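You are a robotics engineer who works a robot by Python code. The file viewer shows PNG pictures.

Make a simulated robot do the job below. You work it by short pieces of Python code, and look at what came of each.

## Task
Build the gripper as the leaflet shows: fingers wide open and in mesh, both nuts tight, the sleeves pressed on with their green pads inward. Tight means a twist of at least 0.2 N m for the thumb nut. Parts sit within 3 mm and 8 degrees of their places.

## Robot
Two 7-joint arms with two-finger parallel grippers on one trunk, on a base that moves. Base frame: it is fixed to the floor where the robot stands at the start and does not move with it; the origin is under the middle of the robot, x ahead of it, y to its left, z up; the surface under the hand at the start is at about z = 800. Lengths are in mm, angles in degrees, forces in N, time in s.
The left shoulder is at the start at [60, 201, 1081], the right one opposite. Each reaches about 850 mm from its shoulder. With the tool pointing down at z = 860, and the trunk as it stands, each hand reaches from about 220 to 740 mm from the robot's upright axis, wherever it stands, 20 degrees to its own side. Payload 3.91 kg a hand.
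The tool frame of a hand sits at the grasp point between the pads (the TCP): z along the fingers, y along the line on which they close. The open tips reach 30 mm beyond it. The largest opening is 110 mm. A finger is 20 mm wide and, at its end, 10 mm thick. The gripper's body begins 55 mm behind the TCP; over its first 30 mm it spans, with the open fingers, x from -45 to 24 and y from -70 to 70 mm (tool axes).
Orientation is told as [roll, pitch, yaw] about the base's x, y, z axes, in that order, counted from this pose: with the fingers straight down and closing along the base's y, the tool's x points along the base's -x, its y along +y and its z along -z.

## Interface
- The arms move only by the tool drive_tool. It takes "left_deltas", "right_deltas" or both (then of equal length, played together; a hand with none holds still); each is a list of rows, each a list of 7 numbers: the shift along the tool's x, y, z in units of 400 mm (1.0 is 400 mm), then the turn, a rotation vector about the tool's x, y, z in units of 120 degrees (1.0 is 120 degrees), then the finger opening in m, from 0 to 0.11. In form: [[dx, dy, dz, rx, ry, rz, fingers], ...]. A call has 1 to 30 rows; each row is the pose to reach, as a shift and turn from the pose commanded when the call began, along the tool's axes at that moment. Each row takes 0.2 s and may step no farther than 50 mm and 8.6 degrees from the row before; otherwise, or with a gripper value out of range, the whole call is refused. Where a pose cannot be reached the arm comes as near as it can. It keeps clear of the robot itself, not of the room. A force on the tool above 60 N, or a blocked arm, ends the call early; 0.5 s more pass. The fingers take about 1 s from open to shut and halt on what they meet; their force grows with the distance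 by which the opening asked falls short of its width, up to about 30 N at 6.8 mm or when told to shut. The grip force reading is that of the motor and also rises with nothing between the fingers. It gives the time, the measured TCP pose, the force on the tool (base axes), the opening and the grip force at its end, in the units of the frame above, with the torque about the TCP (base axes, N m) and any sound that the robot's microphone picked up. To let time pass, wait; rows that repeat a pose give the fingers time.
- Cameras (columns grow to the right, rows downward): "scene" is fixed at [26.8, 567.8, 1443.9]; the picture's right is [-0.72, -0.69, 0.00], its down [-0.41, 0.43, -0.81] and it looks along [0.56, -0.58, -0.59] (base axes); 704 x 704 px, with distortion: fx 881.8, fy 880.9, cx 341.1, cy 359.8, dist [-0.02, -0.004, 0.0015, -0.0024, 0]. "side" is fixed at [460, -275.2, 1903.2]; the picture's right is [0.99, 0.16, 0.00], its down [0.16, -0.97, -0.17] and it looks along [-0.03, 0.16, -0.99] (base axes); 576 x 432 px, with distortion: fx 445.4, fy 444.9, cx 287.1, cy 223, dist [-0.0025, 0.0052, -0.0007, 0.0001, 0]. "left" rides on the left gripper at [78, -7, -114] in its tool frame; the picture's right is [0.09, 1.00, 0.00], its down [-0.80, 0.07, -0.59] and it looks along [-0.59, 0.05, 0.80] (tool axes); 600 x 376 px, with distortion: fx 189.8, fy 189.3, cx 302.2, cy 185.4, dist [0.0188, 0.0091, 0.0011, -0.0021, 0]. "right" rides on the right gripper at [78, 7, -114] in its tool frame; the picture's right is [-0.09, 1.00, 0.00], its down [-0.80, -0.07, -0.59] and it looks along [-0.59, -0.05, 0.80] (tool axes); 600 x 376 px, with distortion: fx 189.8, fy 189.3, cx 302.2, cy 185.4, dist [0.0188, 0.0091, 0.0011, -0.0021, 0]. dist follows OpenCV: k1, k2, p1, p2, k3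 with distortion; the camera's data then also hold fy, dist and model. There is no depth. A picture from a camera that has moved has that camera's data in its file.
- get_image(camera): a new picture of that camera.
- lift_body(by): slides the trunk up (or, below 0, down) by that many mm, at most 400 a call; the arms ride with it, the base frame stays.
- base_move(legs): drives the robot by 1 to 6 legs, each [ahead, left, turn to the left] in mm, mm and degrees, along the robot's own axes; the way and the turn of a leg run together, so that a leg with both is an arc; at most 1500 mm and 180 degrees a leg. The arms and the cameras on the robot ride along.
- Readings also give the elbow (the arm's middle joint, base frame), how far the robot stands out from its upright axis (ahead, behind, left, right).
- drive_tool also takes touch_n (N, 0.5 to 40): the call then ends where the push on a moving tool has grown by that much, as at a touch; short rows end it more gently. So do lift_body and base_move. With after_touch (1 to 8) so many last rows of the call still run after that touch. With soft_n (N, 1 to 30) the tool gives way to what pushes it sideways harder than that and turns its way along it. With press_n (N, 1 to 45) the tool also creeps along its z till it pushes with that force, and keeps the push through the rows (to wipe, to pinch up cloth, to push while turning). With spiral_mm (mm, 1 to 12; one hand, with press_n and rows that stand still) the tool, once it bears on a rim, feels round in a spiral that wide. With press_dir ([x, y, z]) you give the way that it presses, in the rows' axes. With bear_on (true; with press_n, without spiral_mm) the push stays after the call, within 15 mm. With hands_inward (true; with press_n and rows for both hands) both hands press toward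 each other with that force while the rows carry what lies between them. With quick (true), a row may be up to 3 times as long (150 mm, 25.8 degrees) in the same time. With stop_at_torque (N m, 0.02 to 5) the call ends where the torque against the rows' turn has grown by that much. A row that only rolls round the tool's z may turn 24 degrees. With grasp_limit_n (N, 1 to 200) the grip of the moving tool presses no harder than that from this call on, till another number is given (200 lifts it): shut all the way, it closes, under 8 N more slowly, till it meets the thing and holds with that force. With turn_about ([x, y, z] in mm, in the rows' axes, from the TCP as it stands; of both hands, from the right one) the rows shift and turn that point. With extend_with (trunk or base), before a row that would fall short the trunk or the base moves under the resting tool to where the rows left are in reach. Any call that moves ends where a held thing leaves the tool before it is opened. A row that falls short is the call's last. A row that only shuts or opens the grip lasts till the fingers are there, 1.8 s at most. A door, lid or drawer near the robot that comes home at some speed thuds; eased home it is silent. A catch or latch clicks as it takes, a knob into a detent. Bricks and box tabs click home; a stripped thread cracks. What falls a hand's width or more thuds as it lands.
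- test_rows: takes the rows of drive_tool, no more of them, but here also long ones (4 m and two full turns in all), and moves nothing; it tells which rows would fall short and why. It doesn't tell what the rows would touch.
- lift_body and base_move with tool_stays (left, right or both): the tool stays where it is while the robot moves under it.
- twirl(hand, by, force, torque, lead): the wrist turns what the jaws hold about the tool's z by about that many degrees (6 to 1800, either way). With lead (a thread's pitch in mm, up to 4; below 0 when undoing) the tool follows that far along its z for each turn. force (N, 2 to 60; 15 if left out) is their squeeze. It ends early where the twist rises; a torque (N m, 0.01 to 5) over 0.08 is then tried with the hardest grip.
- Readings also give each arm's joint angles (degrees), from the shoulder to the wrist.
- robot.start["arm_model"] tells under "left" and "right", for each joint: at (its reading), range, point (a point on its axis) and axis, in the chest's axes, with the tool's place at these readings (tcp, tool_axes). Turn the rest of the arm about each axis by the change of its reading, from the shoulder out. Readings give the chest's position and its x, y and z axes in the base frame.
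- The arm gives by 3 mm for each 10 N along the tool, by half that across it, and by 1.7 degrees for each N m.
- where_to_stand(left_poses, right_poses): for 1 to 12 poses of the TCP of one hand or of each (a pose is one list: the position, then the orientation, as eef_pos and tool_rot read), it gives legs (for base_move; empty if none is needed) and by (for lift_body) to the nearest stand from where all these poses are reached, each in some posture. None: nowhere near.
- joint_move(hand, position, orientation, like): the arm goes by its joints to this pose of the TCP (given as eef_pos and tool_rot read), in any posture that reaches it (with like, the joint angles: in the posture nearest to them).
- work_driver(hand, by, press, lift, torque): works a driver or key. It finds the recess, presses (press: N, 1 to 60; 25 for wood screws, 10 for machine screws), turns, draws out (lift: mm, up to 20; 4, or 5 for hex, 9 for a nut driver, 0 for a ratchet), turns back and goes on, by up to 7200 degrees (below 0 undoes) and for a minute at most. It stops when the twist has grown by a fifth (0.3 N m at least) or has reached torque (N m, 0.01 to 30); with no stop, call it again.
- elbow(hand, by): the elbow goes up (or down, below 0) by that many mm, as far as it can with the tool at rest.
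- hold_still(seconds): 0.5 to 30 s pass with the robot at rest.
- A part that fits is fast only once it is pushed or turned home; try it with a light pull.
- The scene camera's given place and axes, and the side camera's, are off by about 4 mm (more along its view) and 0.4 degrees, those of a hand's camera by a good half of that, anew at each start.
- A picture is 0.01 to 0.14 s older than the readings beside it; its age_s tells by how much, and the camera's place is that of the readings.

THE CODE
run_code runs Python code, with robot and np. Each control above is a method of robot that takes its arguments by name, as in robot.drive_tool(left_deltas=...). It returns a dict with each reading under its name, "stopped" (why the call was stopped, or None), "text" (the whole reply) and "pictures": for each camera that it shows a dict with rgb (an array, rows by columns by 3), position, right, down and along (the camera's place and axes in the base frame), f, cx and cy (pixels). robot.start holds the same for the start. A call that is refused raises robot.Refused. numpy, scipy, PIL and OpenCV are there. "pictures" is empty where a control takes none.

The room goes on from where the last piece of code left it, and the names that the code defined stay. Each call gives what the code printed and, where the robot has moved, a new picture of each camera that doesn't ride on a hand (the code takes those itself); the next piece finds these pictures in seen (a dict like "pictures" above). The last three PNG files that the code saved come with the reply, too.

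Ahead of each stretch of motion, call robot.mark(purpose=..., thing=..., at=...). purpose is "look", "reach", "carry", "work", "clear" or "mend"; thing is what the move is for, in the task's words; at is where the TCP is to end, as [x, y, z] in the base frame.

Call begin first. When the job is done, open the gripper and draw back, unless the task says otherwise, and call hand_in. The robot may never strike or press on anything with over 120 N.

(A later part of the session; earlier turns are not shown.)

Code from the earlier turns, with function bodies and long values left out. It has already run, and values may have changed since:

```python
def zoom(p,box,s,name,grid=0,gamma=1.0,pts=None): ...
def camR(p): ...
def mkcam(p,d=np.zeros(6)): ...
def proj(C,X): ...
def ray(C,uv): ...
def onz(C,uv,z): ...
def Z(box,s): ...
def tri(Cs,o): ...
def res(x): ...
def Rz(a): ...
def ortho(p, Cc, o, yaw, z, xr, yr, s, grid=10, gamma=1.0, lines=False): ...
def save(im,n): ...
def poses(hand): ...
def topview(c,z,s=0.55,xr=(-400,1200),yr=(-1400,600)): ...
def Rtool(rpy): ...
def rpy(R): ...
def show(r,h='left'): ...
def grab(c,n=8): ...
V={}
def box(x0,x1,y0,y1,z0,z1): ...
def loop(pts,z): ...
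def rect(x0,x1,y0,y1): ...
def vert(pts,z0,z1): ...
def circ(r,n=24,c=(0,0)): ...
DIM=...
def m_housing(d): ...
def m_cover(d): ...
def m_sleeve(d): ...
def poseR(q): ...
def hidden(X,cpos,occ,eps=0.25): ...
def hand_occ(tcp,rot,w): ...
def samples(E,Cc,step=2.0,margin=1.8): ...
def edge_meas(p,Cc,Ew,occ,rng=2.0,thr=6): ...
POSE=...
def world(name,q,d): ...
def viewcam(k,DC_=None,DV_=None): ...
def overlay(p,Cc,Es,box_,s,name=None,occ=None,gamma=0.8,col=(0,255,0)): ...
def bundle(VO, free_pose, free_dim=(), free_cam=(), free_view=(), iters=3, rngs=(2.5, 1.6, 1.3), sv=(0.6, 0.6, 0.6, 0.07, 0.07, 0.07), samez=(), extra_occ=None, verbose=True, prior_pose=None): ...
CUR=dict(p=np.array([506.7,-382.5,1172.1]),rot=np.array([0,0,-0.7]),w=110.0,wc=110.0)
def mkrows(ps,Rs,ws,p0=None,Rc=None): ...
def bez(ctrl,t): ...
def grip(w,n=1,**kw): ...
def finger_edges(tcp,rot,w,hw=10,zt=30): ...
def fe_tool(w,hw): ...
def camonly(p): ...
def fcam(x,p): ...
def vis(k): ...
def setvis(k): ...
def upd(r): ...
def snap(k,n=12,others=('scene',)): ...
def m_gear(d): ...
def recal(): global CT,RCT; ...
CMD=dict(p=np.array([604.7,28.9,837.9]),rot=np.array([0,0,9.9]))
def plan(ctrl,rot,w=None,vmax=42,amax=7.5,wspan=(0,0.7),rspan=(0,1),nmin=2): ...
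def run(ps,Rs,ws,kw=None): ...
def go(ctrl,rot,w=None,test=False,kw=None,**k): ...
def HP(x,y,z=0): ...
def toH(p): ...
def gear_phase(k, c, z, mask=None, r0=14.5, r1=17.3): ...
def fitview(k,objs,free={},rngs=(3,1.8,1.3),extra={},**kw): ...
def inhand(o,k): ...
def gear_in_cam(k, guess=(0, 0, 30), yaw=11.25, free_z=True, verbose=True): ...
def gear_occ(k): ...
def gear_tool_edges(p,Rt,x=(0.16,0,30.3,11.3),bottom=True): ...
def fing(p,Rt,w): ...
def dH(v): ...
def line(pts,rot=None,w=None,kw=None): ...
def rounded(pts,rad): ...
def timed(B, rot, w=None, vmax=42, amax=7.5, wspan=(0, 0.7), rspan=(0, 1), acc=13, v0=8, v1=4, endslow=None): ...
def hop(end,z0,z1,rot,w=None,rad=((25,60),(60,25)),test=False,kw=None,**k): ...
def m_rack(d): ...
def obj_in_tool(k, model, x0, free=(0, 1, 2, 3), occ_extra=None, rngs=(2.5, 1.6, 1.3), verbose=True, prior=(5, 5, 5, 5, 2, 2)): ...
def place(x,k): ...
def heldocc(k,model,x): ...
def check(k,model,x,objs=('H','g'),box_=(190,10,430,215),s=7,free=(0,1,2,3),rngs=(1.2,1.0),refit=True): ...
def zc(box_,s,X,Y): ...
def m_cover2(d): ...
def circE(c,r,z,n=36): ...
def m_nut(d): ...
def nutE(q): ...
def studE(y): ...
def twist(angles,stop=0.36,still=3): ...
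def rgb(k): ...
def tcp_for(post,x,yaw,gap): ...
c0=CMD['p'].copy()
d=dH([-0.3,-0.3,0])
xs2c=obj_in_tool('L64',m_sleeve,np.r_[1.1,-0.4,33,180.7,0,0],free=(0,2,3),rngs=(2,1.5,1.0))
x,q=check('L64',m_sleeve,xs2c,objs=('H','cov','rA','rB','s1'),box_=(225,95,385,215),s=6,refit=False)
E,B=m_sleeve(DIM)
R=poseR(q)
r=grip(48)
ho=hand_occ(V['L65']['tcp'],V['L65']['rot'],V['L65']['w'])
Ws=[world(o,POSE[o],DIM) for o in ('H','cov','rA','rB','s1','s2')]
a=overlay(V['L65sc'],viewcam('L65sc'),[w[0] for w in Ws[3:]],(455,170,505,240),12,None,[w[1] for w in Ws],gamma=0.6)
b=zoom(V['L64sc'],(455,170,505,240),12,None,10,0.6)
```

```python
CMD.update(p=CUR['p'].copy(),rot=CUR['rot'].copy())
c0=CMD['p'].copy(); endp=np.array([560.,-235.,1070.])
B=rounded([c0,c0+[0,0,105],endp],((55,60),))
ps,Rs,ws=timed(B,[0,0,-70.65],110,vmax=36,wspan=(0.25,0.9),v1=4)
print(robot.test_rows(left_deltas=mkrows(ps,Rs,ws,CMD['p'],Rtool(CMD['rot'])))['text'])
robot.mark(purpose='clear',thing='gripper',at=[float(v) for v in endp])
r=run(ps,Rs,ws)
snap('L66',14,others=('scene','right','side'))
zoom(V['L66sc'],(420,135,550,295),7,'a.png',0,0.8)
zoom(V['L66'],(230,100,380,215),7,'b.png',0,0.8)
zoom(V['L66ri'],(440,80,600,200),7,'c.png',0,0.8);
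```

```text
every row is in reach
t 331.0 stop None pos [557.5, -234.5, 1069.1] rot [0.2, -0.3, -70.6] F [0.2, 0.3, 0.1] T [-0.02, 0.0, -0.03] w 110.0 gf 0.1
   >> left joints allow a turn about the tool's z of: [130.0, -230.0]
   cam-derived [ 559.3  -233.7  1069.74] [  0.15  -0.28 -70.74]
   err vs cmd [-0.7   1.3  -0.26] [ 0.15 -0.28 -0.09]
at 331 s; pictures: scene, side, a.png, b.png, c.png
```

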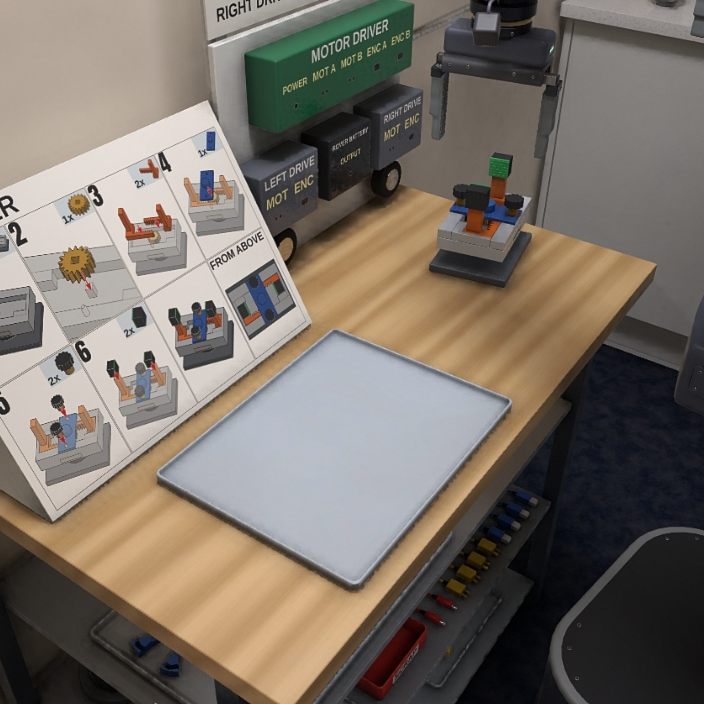

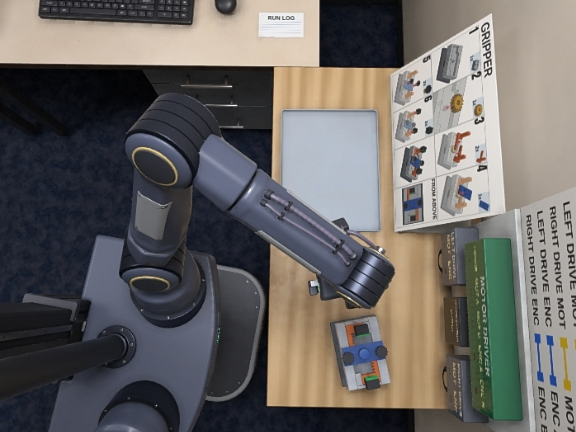

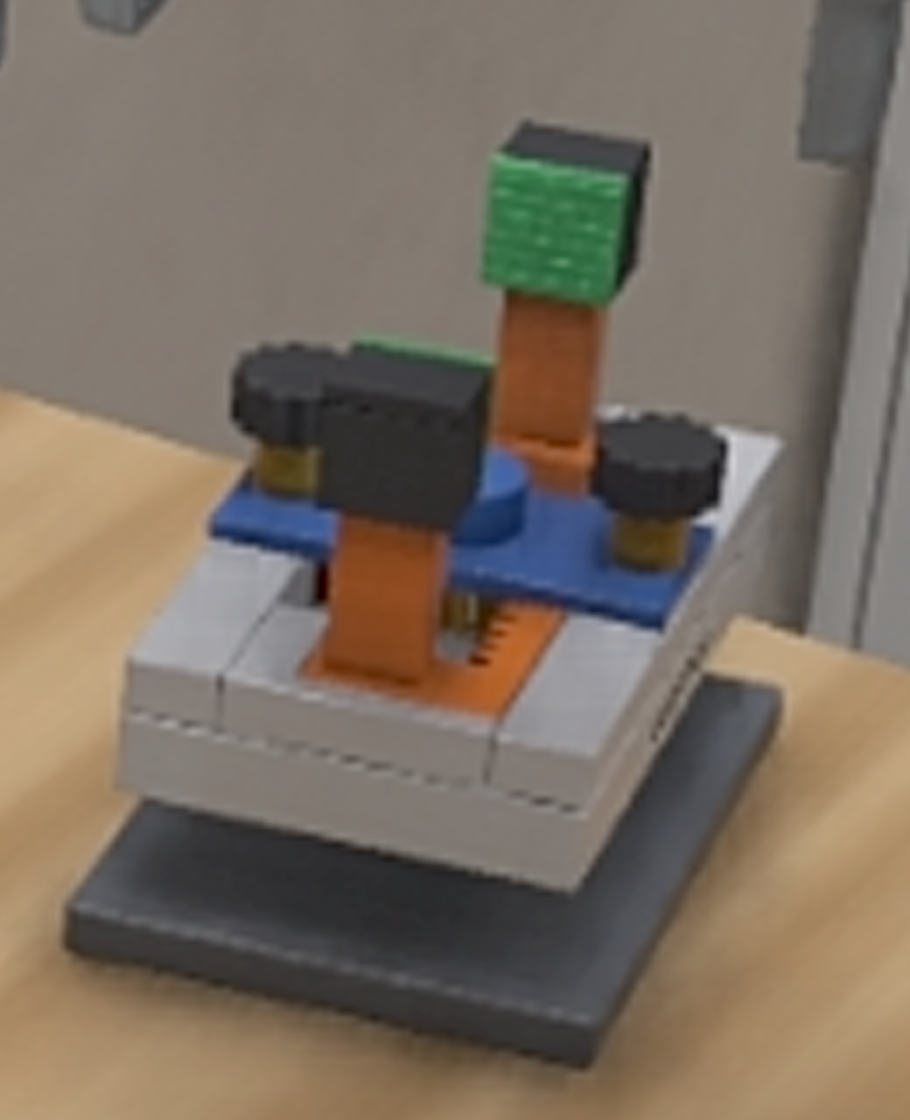

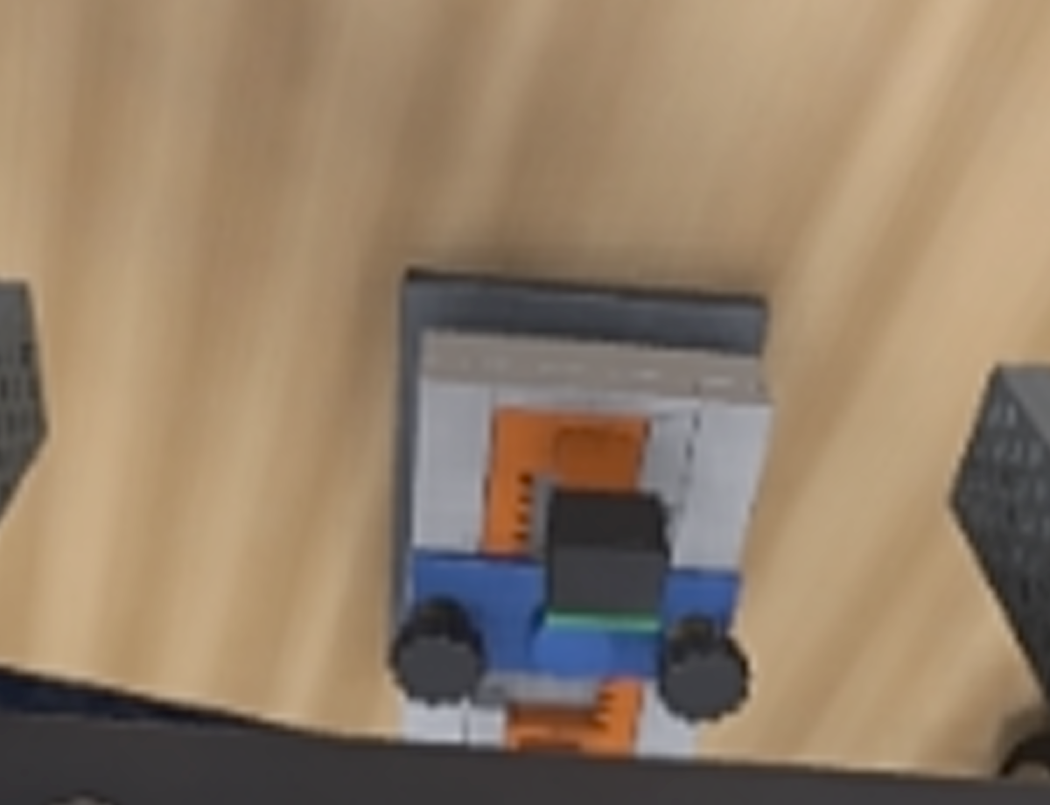

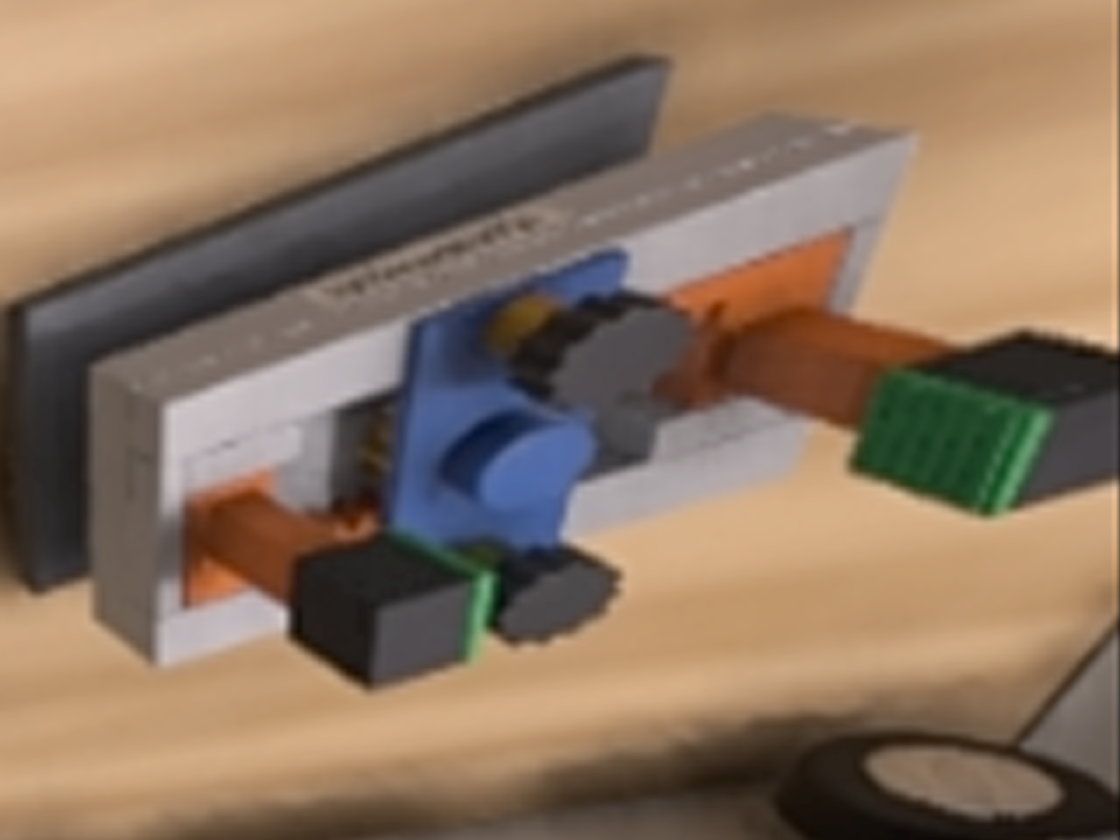

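```python
objs=['H','cov','rA','rB','s1','s2']
fitview('L66',objs)
M=bundle({'L66':objs,'L66sc':objs,'L66si':objs},{'rA':[0,1],'rB':[0,1],'s1':[0,1,2,3],'s2':[0,1,2,3],'cov':[0,1,3]},(),(),[],iters=3,rngs=(1.5,1.2,1.0),prior_pose={o:[1.5,1.5,3,2] for o in objs})
for o in objs[1:]: print(o,toH(POSE[o]).round(1),round((POSE[o][3]-POSE['H'][3]+90)%360-90,1))
Ws=[world(o,POSE[o],DIM) for o in objs]
overlay(V['L66sc'],viewcam('L66sc'),[w[0] for w in Ws],(430,140,540,270),9,'a.png',[w[1] for w in Ws])
zoom(V['L66si'],(325,305,400,398),10,'b.png',10,0.8);
```

```text
{'L66:H': (105, 0.14), 'L66:cov': (5, 0.14), 'L66:rB': (16, 0.2), 'L66:s2': (28, 0.2)}
L66 [-0.59  0.47 -0.01 -0.03 -0.05  0.01]
vis [ 558.84 -234.38 1070.07] [  0.12  -0.31 -70.78] reading [ 559.3  -233.7  1069.74] [  0.15  -0.28 -70.74]
   err vs cmd [-1.16  0.62  0.07] [ 0.12 -0.31 -0.13]
{'L66:H': (103, 0.14), 'L66:cov': (4, 0.13), 'L66:rB': (16, 0.12), 'L66:s2': (28, 0.15), 'L66sc:H': (185, 0.25), 'L66sc:cov': (69, 0.23), 'L66sc:rA': (20, 0.17), 'L66sc:rB': (46, 0.33), 'L66sc:s1': (36, 0.14), 'L66sc:s2': (45, 0.12), 'L66si:H': (73, 0.21), 'L66si:cov': (23, 0.28), 'L66si:rA': (14, 0.62), 'L66si:rB': (19, 0.29), 'L66si:s1': (17, 0.08), 'L66si:s2': (10, 0.14)}
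rA [ 660.43 -427.73  859.97  -70.25] sd [0.44 0.59]
rB [ 622.02 -321.33  859.97  109.65] sd [0.28 0.31]
s1 [ 660.1  -427.64  908.02  -69.88] sd [0.3  0.37 0.37 1.1 ]
s2 [ 622.73 -321.58  907.97  109.29] sd [0.32 0.35 0.34 1.31]
cov [ 641.98 -374.28  872.8   -70.68] sd [0.35 0.28 0.52]
cov [-0.3  0.6  0.9] -0.0
rA [ 56.2   0.3 -11.9] 0.4
rB [-56.9  -0.7 -11.9] 180.3
s1 [56.1  0.1 36.2] 0.8
s2 [-56.4  -0.1  36.1] 179.9
at 331 s; pictures: a.png, b.png
```

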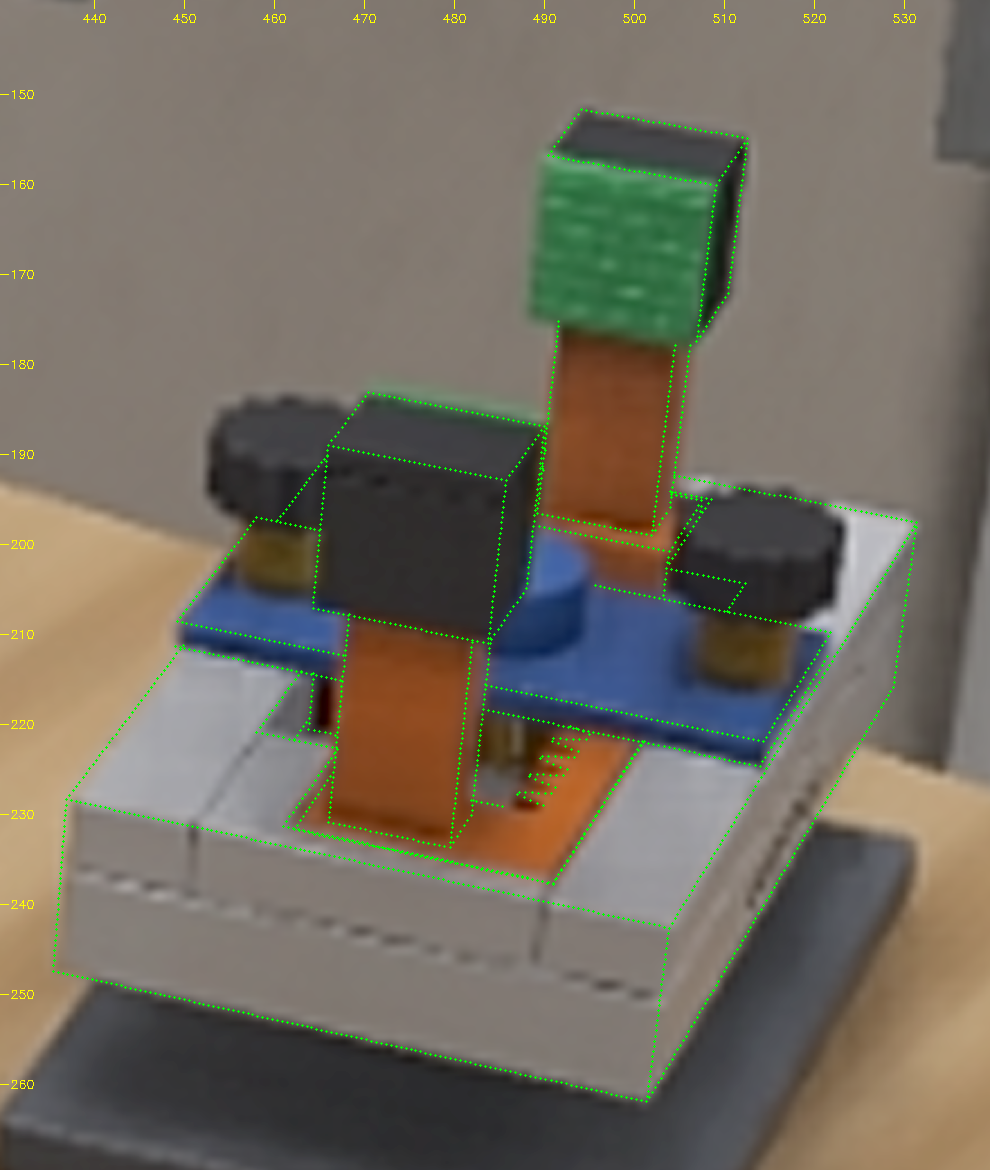

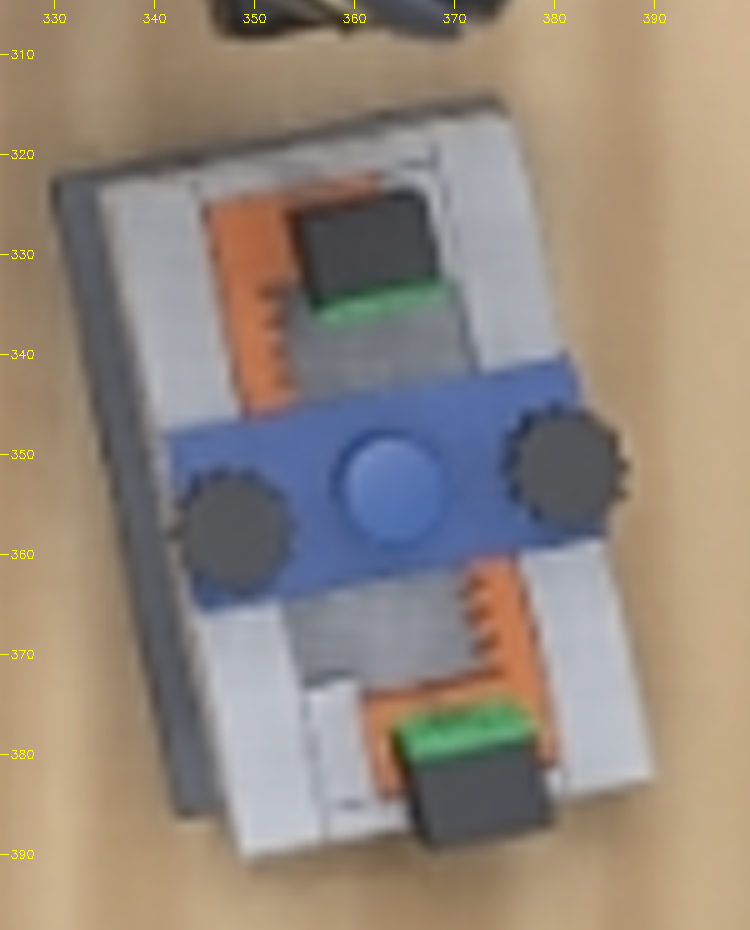

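Request:
hand_in()

```text
Handed in.
```

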